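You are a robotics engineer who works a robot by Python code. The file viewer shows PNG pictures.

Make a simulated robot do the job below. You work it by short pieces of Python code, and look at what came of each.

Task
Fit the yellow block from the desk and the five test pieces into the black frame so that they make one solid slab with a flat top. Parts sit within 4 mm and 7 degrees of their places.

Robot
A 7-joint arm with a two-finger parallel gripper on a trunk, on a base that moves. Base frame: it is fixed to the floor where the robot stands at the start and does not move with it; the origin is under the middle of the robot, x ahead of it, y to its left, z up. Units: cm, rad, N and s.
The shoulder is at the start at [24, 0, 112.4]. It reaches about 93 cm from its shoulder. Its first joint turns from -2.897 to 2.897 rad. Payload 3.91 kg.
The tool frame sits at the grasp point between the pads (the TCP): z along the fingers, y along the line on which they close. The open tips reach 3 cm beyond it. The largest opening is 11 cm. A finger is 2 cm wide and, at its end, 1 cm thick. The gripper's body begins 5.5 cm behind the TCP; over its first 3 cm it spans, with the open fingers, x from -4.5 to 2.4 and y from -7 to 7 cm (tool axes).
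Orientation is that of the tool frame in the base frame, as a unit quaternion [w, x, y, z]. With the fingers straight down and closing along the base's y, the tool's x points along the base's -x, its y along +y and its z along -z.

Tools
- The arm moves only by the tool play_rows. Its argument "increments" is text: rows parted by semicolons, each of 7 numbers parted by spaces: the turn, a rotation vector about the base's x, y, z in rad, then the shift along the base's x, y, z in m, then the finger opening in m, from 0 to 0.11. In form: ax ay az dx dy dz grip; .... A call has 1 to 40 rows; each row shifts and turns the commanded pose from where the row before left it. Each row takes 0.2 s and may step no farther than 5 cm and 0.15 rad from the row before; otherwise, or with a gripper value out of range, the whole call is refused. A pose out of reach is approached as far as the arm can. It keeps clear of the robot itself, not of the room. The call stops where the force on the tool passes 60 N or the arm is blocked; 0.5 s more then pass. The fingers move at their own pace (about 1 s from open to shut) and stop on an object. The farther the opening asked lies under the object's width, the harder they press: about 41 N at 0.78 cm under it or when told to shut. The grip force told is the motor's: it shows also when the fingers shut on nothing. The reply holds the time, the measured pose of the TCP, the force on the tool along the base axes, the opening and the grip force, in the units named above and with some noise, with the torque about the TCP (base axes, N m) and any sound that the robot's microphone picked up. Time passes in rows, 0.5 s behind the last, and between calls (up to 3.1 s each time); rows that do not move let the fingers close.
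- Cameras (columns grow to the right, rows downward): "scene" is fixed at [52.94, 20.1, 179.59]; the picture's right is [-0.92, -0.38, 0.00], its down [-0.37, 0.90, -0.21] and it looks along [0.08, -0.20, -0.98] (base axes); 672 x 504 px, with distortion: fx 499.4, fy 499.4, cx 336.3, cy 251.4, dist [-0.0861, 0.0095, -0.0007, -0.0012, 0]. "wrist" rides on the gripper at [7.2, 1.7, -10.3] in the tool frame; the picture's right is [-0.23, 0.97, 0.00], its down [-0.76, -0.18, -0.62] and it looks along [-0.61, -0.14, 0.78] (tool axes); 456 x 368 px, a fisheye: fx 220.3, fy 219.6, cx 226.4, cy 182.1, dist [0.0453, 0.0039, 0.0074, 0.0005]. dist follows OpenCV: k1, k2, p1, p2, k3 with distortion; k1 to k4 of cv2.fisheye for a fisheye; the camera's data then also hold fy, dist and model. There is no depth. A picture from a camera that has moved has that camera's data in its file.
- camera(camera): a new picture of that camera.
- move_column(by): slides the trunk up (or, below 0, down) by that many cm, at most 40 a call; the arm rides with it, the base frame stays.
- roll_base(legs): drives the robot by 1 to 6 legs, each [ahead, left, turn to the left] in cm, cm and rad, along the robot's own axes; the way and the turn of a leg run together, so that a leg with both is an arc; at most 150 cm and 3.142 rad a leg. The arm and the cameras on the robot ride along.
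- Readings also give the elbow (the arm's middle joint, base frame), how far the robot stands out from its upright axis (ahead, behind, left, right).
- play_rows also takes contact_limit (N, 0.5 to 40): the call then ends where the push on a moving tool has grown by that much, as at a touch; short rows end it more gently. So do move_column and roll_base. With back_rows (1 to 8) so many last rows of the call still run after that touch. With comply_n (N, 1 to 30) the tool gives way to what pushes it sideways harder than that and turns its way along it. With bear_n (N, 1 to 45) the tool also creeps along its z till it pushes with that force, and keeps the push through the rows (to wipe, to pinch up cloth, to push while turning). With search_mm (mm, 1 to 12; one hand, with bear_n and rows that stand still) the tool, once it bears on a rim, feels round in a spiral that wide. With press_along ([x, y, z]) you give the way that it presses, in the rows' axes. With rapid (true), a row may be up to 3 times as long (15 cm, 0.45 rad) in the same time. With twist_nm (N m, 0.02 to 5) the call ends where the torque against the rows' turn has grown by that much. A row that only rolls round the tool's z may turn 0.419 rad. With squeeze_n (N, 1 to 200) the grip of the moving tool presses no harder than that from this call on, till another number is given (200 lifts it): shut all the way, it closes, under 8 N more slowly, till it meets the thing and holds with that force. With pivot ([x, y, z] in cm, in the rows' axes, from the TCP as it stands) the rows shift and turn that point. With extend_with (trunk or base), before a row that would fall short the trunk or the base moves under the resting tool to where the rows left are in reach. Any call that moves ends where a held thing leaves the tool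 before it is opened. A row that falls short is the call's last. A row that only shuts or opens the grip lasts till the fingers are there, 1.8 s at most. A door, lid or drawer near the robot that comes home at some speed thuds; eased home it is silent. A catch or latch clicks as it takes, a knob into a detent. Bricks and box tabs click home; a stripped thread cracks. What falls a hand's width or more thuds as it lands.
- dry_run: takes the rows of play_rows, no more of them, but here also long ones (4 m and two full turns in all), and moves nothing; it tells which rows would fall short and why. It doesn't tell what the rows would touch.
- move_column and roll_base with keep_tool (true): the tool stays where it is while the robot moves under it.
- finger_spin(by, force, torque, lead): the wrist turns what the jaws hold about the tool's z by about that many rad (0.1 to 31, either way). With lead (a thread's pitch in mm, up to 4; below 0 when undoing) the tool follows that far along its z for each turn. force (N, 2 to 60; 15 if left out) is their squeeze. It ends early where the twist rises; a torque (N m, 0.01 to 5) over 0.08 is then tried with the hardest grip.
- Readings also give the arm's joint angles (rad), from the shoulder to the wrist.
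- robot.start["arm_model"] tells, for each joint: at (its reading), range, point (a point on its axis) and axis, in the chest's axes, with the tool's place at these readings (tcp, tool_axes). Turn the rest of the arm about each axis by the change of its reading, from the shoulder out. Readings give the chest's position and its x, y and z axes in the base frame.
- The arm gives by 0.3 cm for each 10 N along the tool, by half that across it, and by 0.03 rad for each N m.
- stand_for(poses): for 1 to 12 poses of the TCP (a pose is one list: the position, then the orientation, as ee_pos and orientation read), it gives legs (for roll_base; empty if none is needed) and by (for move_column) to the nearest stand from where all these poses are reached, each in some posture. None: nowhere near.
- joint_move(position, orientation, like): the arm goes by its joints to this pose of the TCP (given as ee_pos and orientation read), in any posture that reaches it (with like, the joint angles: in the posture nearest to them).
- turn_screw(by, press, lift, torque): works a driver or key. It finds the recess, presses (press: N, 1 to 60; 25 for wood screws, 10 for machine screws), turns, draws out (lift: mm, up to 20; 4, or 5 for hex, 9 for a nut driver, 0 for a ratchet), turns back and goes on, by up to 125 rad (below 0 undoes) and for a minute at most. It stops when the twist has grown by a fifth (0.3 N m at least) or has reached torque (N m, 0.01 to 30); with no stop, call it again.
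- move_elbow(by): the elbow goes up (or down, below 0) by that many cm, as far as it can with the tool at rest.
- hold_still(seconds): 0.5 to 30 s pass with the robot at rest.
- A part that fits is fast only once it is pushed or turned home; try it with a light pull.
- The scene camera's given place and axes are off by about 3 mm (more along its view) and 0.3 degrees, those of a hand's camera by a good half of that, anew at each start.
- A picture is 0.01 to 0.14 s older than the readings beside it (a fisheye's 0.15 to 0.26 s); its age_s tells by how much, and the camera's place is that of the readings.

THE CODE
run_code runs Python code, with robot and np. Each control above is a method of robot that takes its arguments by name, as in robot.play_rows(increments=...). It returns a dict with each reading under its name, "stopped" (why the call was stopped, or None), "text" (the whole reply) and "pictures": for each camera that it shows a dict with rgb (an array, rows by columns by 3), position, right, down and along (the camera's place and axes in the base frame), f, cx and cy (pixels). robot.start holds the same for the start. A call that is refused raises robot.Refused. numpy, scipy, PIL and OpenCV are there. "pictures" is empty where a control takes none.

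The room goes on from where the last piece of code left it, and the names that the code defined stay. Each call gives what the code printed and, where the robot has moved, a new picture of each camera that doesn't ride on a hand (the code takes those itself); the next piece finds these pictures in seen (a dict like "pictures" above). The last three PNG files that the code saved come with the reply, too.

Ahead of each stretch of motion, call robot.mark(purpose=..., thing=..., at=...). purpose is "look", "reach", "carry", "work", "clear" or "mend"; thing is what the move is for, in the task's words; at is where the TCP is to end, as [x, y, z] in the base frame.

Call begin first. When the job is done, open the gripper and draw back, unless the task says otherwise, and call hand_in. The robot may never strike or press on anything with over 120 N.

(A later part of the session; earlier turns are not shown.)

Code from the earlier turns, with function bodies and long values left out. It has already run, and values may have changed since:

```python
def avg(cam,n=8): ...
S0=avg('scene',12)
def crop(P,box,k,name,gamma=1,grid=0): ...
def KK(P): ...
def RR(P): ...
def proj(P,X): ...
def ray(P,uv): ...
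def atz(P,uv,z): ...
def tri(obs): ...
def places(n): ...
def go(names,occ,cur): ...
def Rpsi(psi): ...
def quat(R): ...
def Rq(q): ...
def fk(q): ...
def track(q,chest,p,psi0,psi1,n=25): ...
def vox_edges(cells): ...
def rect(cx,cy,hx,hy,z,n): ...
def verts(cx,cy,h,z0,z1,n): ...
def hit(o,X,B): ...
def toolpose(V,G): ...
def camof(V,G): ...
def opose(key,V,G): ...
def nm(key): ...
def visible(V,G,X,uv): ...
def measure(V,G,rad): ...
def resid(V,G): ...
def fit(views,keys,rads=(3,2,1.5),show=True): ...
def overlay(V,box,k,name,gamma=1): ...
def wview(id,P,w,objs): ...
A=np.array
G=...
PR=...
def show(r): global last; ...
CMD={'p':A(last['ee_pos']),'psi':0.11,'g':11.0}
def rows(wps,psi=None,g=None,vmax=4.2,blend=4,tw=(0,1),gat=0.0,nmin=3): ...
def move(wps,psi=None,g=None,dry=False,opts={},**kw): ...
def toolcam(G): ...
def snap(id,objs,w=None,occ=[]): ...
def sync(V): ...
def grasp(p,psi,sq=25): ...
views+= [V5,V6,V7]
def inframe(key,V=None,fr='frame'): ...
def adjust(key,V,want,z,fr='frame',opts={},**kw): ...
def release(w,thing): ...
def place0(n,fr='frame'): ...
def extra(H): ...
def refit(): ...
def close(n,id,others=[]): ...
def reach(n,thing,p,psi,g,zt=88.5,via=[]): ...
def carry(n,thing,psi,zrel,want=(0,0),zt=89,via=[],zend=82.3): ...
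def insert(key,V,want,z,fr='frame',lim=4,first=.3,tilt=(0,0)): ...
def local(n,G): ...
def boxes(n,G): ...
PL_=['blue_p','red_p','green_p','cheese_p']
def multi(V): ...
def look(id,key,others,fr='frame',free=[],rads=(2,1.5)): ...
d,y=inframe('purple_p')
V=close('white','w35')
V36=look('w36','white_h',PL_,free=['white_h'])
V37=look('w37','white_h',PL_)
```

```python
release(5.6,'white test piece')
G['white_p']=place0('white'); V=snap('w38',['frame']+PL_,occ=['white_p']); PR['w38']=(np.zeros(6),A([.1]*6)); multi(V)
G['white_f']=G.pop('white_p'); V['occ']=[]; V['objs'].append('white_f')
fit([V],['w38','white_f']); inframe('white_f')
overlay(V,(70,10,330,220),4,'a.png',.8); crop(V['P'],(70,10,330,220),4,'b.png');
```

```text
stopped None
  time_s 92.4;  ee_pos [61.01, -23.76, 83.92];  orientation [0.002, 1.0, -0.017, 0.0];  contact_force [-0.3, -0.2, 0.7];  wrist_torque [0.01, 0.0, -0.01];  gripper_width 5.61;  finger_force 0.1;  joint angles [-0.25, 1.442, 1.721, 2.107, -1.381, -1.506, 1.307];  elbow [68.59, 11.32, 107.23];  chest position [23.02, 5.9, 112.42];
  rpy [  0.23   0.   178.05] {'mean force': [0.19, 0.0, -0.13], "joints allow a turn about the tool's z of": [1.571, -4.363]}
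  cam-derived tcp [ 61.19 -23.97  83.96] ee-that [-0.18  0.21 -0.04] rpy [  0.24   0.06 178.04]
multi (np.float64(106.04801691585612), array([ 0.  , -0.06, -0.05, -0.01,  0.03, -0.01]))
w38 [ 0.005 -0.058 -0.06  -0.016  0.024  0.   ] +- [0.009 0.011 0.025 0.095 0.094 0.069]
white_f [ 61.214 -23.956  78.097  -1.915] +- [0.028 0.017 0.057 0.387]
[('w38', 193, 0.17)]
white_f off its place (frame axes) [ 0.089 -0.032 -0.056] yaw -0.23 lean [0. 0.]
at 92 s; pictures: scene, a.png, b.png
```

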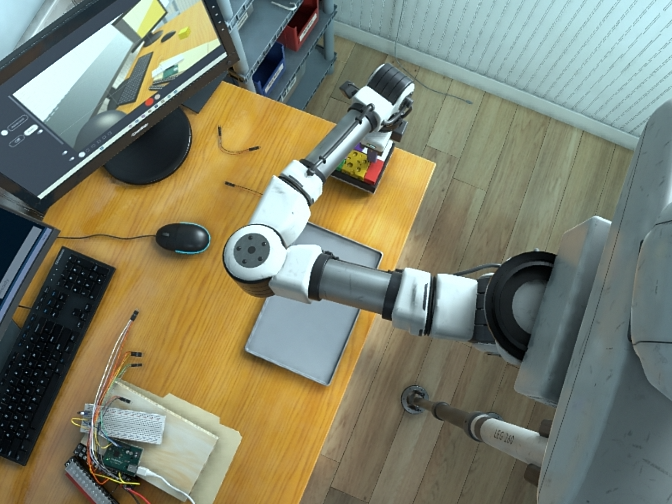

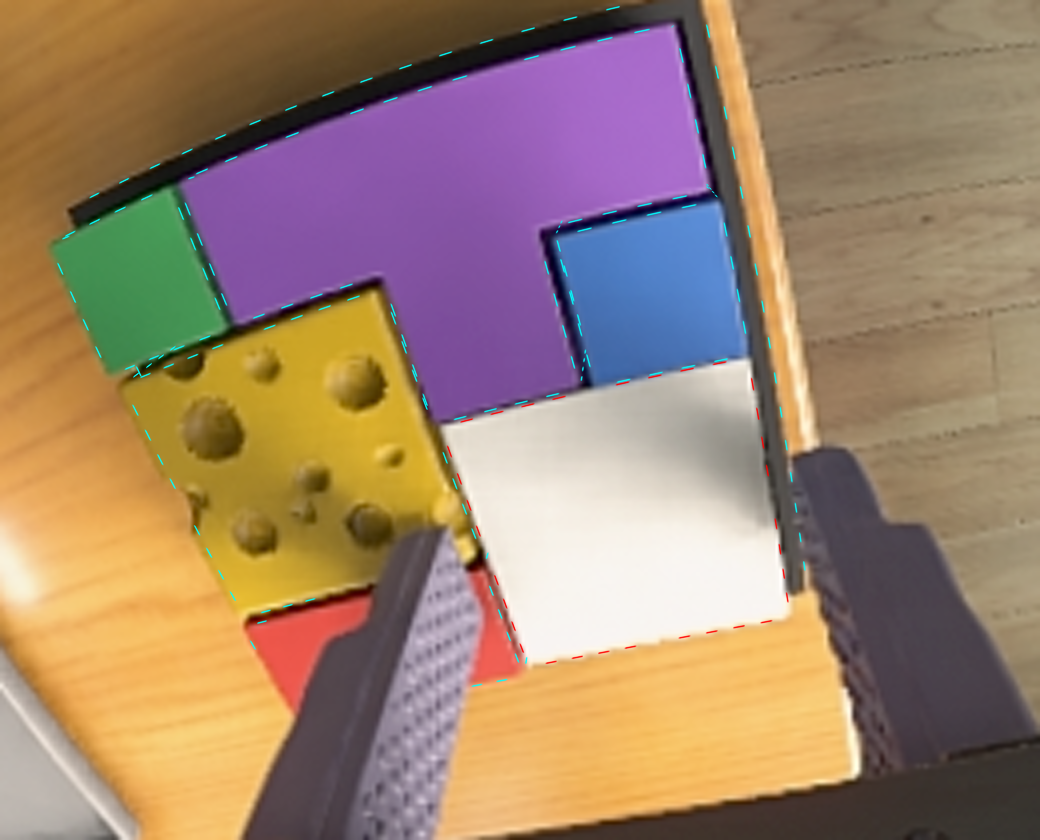

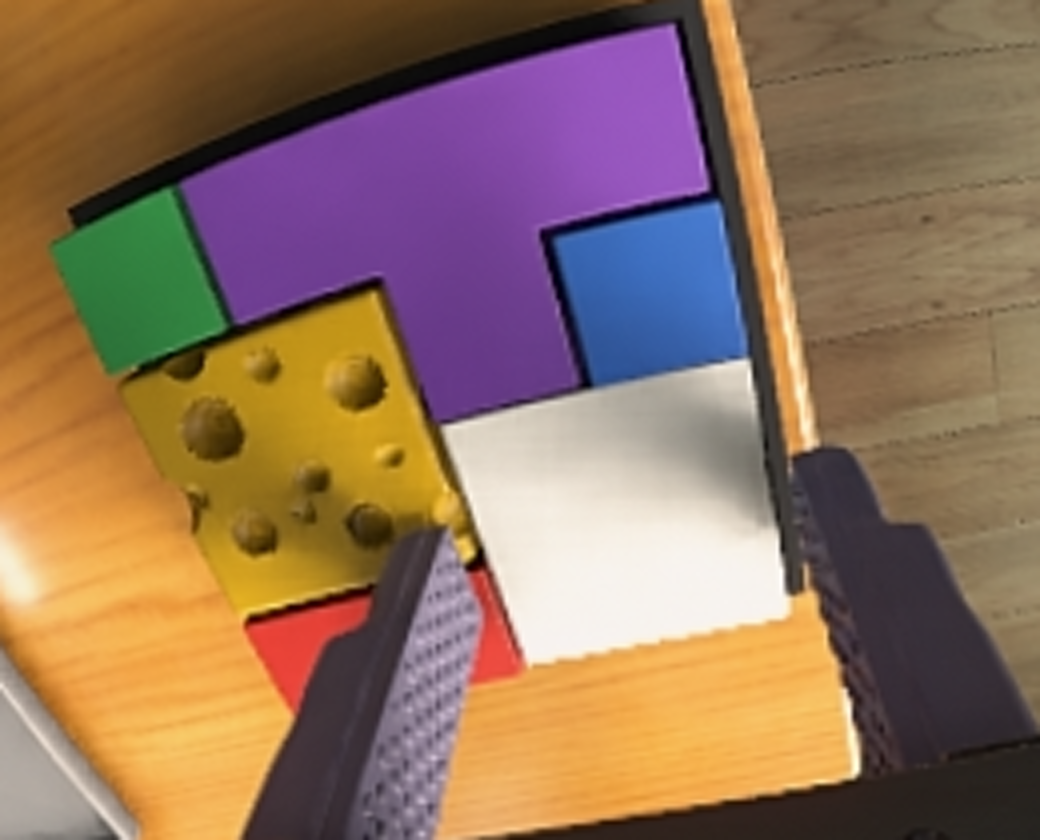

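```python
robot.mark(purpose='clear',thing='white test piece',at=[57.0,-23.0,99.0])
move([CMD['p']+[0,0,6],[57,-23,99]],g=11,gat=.1)
V=snap('w39',['frame']+PL_+['white_f']); PR['w39']=(np.zeros(6),A([.1]*6)); multi(V)
fit([V],['w39','white_f'])
for k in PL_+['white_f']: inframe(k)
crop(V['P'],(140,10,300,150),6,'a.png',.8)
S3=avg('scene',6); crop(np.hstack([S0['rgb'],S3['rgb']]),(0,0,1344,504),1,'b.png'); crop(S3,(310,110,410,210),8,'c.png');
```

```text
stopped None
  time_s 94.4;  ee_pos [57.06, -23.29, 98.99];  orientation [0.003, 1.0, -0.018, 0.001];  contact_force [0.7, 1.0, -0.2];  wrist_torque [0.0, 0.02, 0.02];  gripper_width 10.99;  finger_force 0.0;  joint angles [-0.225, 1.618, 1.389, 2.218, -1.714, -1.681, 1.175];  elbow [68.7, 10.85, 115.26];  chest position [23.02, 5.86, 112.56];
  rpy [  0.34   0.12 177.94] {"joints allow a turn about the tool's z of": [1.745, -4.189]}
  cmd {'p': array([ 57., -23.,  99.]), 'psi': np.float64(-181.91790931434952), 'g': 11} err [ 0.06 -0.29 -0.01]
  cam-derived tcp [ 57.18 -23.33  98.96] ee-that [-0.12  0.04  0.03] rpy [  0.41   0.06 178.02]
multi (np.float64(150.86951915626605), array([-0.02,  0.03, -0.08,  0.  ,  0.01,  0.  ]))
w39 [-0.022  0.029 -0.075  0.003  0.006 -0.005] +- [0.033 0.036 0.051 0.093 0.093 0.086]
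white_f [ 61.215 -23.964  78.2    -1.952] +- [0.046 0.029 0.223 0.728]
[('w39', 248, 0.15)]
blue_p off its place (frame axes) [ 0.009 -0.072 -0.009] yaw -0.05 lean [0. 0.]
red_p off its place (frame axes) [-0.052 -0.018  0.   ] yaw -0.18 lean [0. 0.]
green_p off its place (frame axes) [0.042 0.015 0.004] yaw -0.39 lean [0. 0.]
cheese_p off its place (frame axes) [-0.023 -0.084 -0.006] yaw 0.33 lean [0. 0.]
purple_p off its place (frame axes) [ 0.044  0.028 -0.021] yaw -0.23 lean [0. 0.]
white_f off its place (frame axes) [ 0.089 -0.04   0.047] yaw -0.27 lean [0. 0.]
at 94 s; pictures: scene, a.png, b.png, c.png
```

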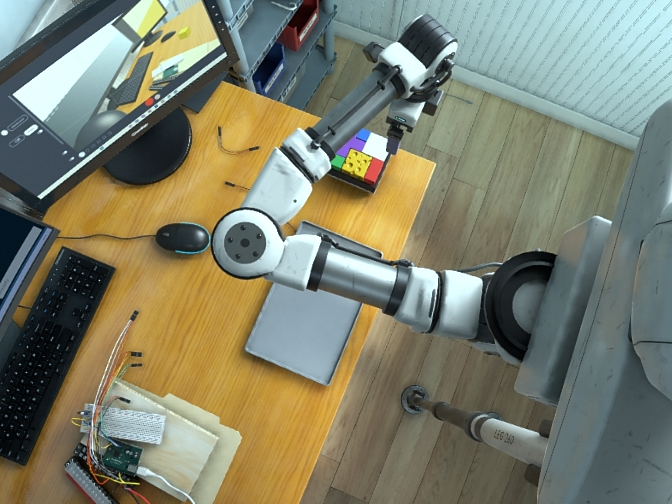

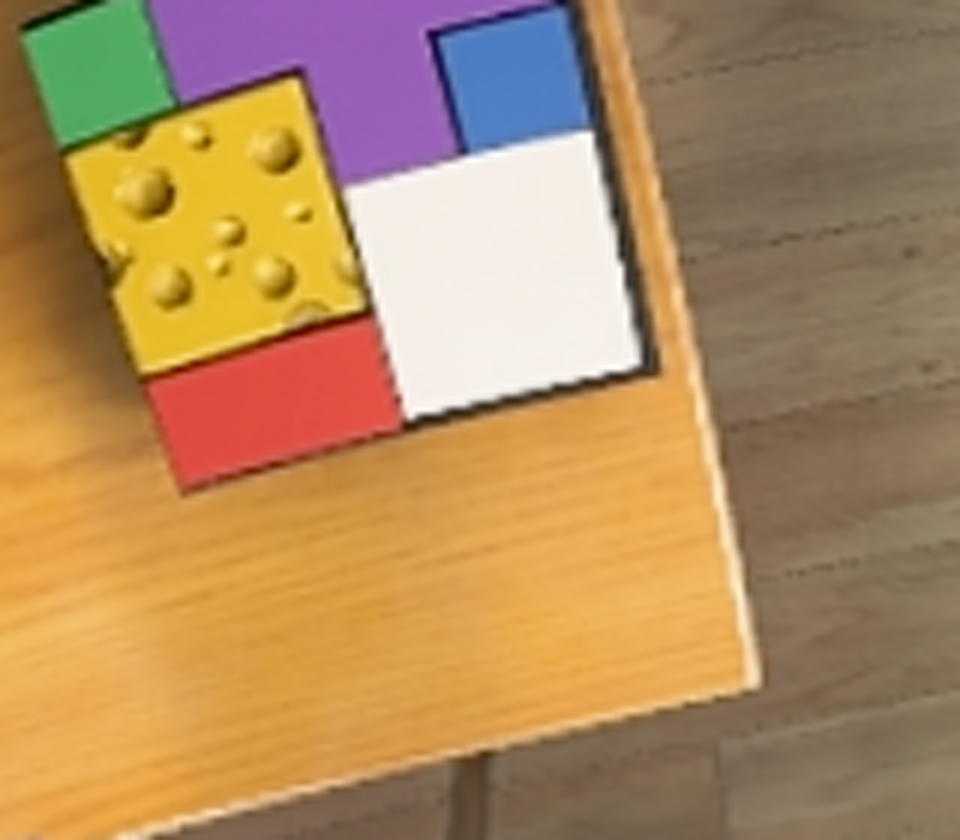

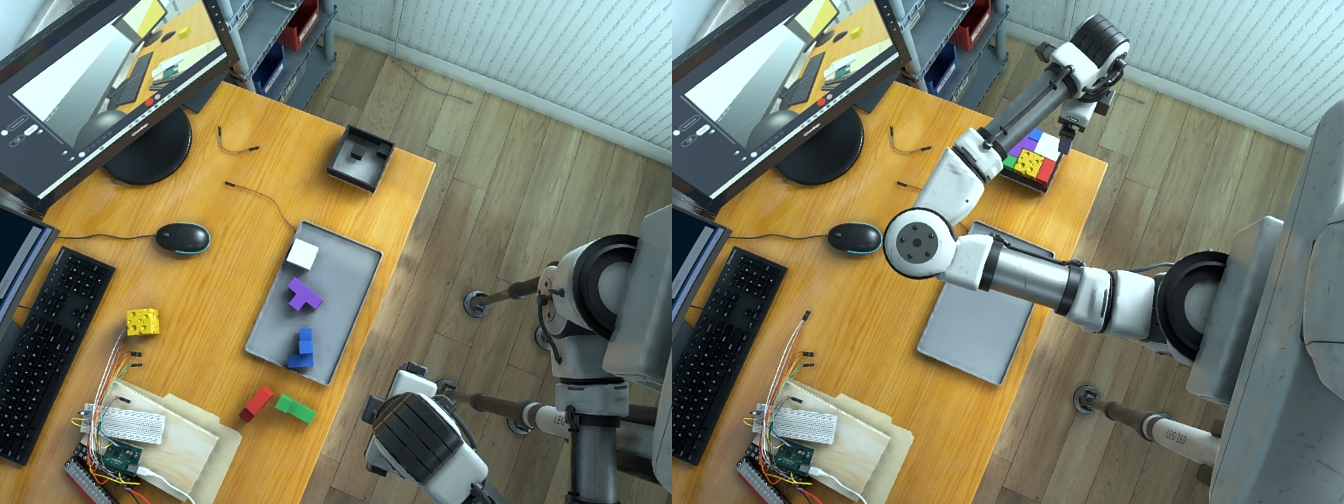

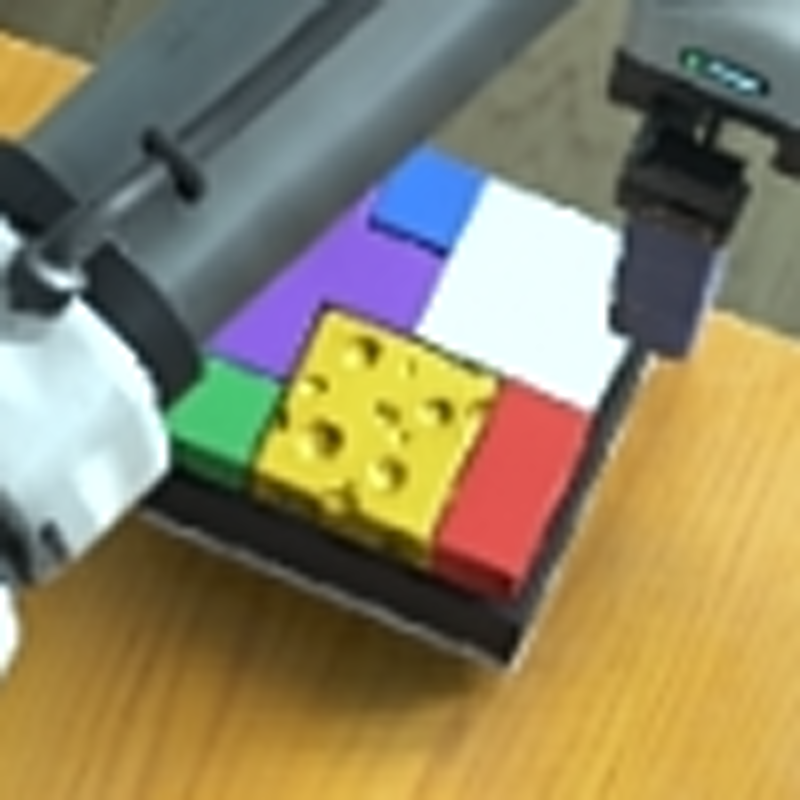

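Request:
hand_in()

```text
Handed in.
```

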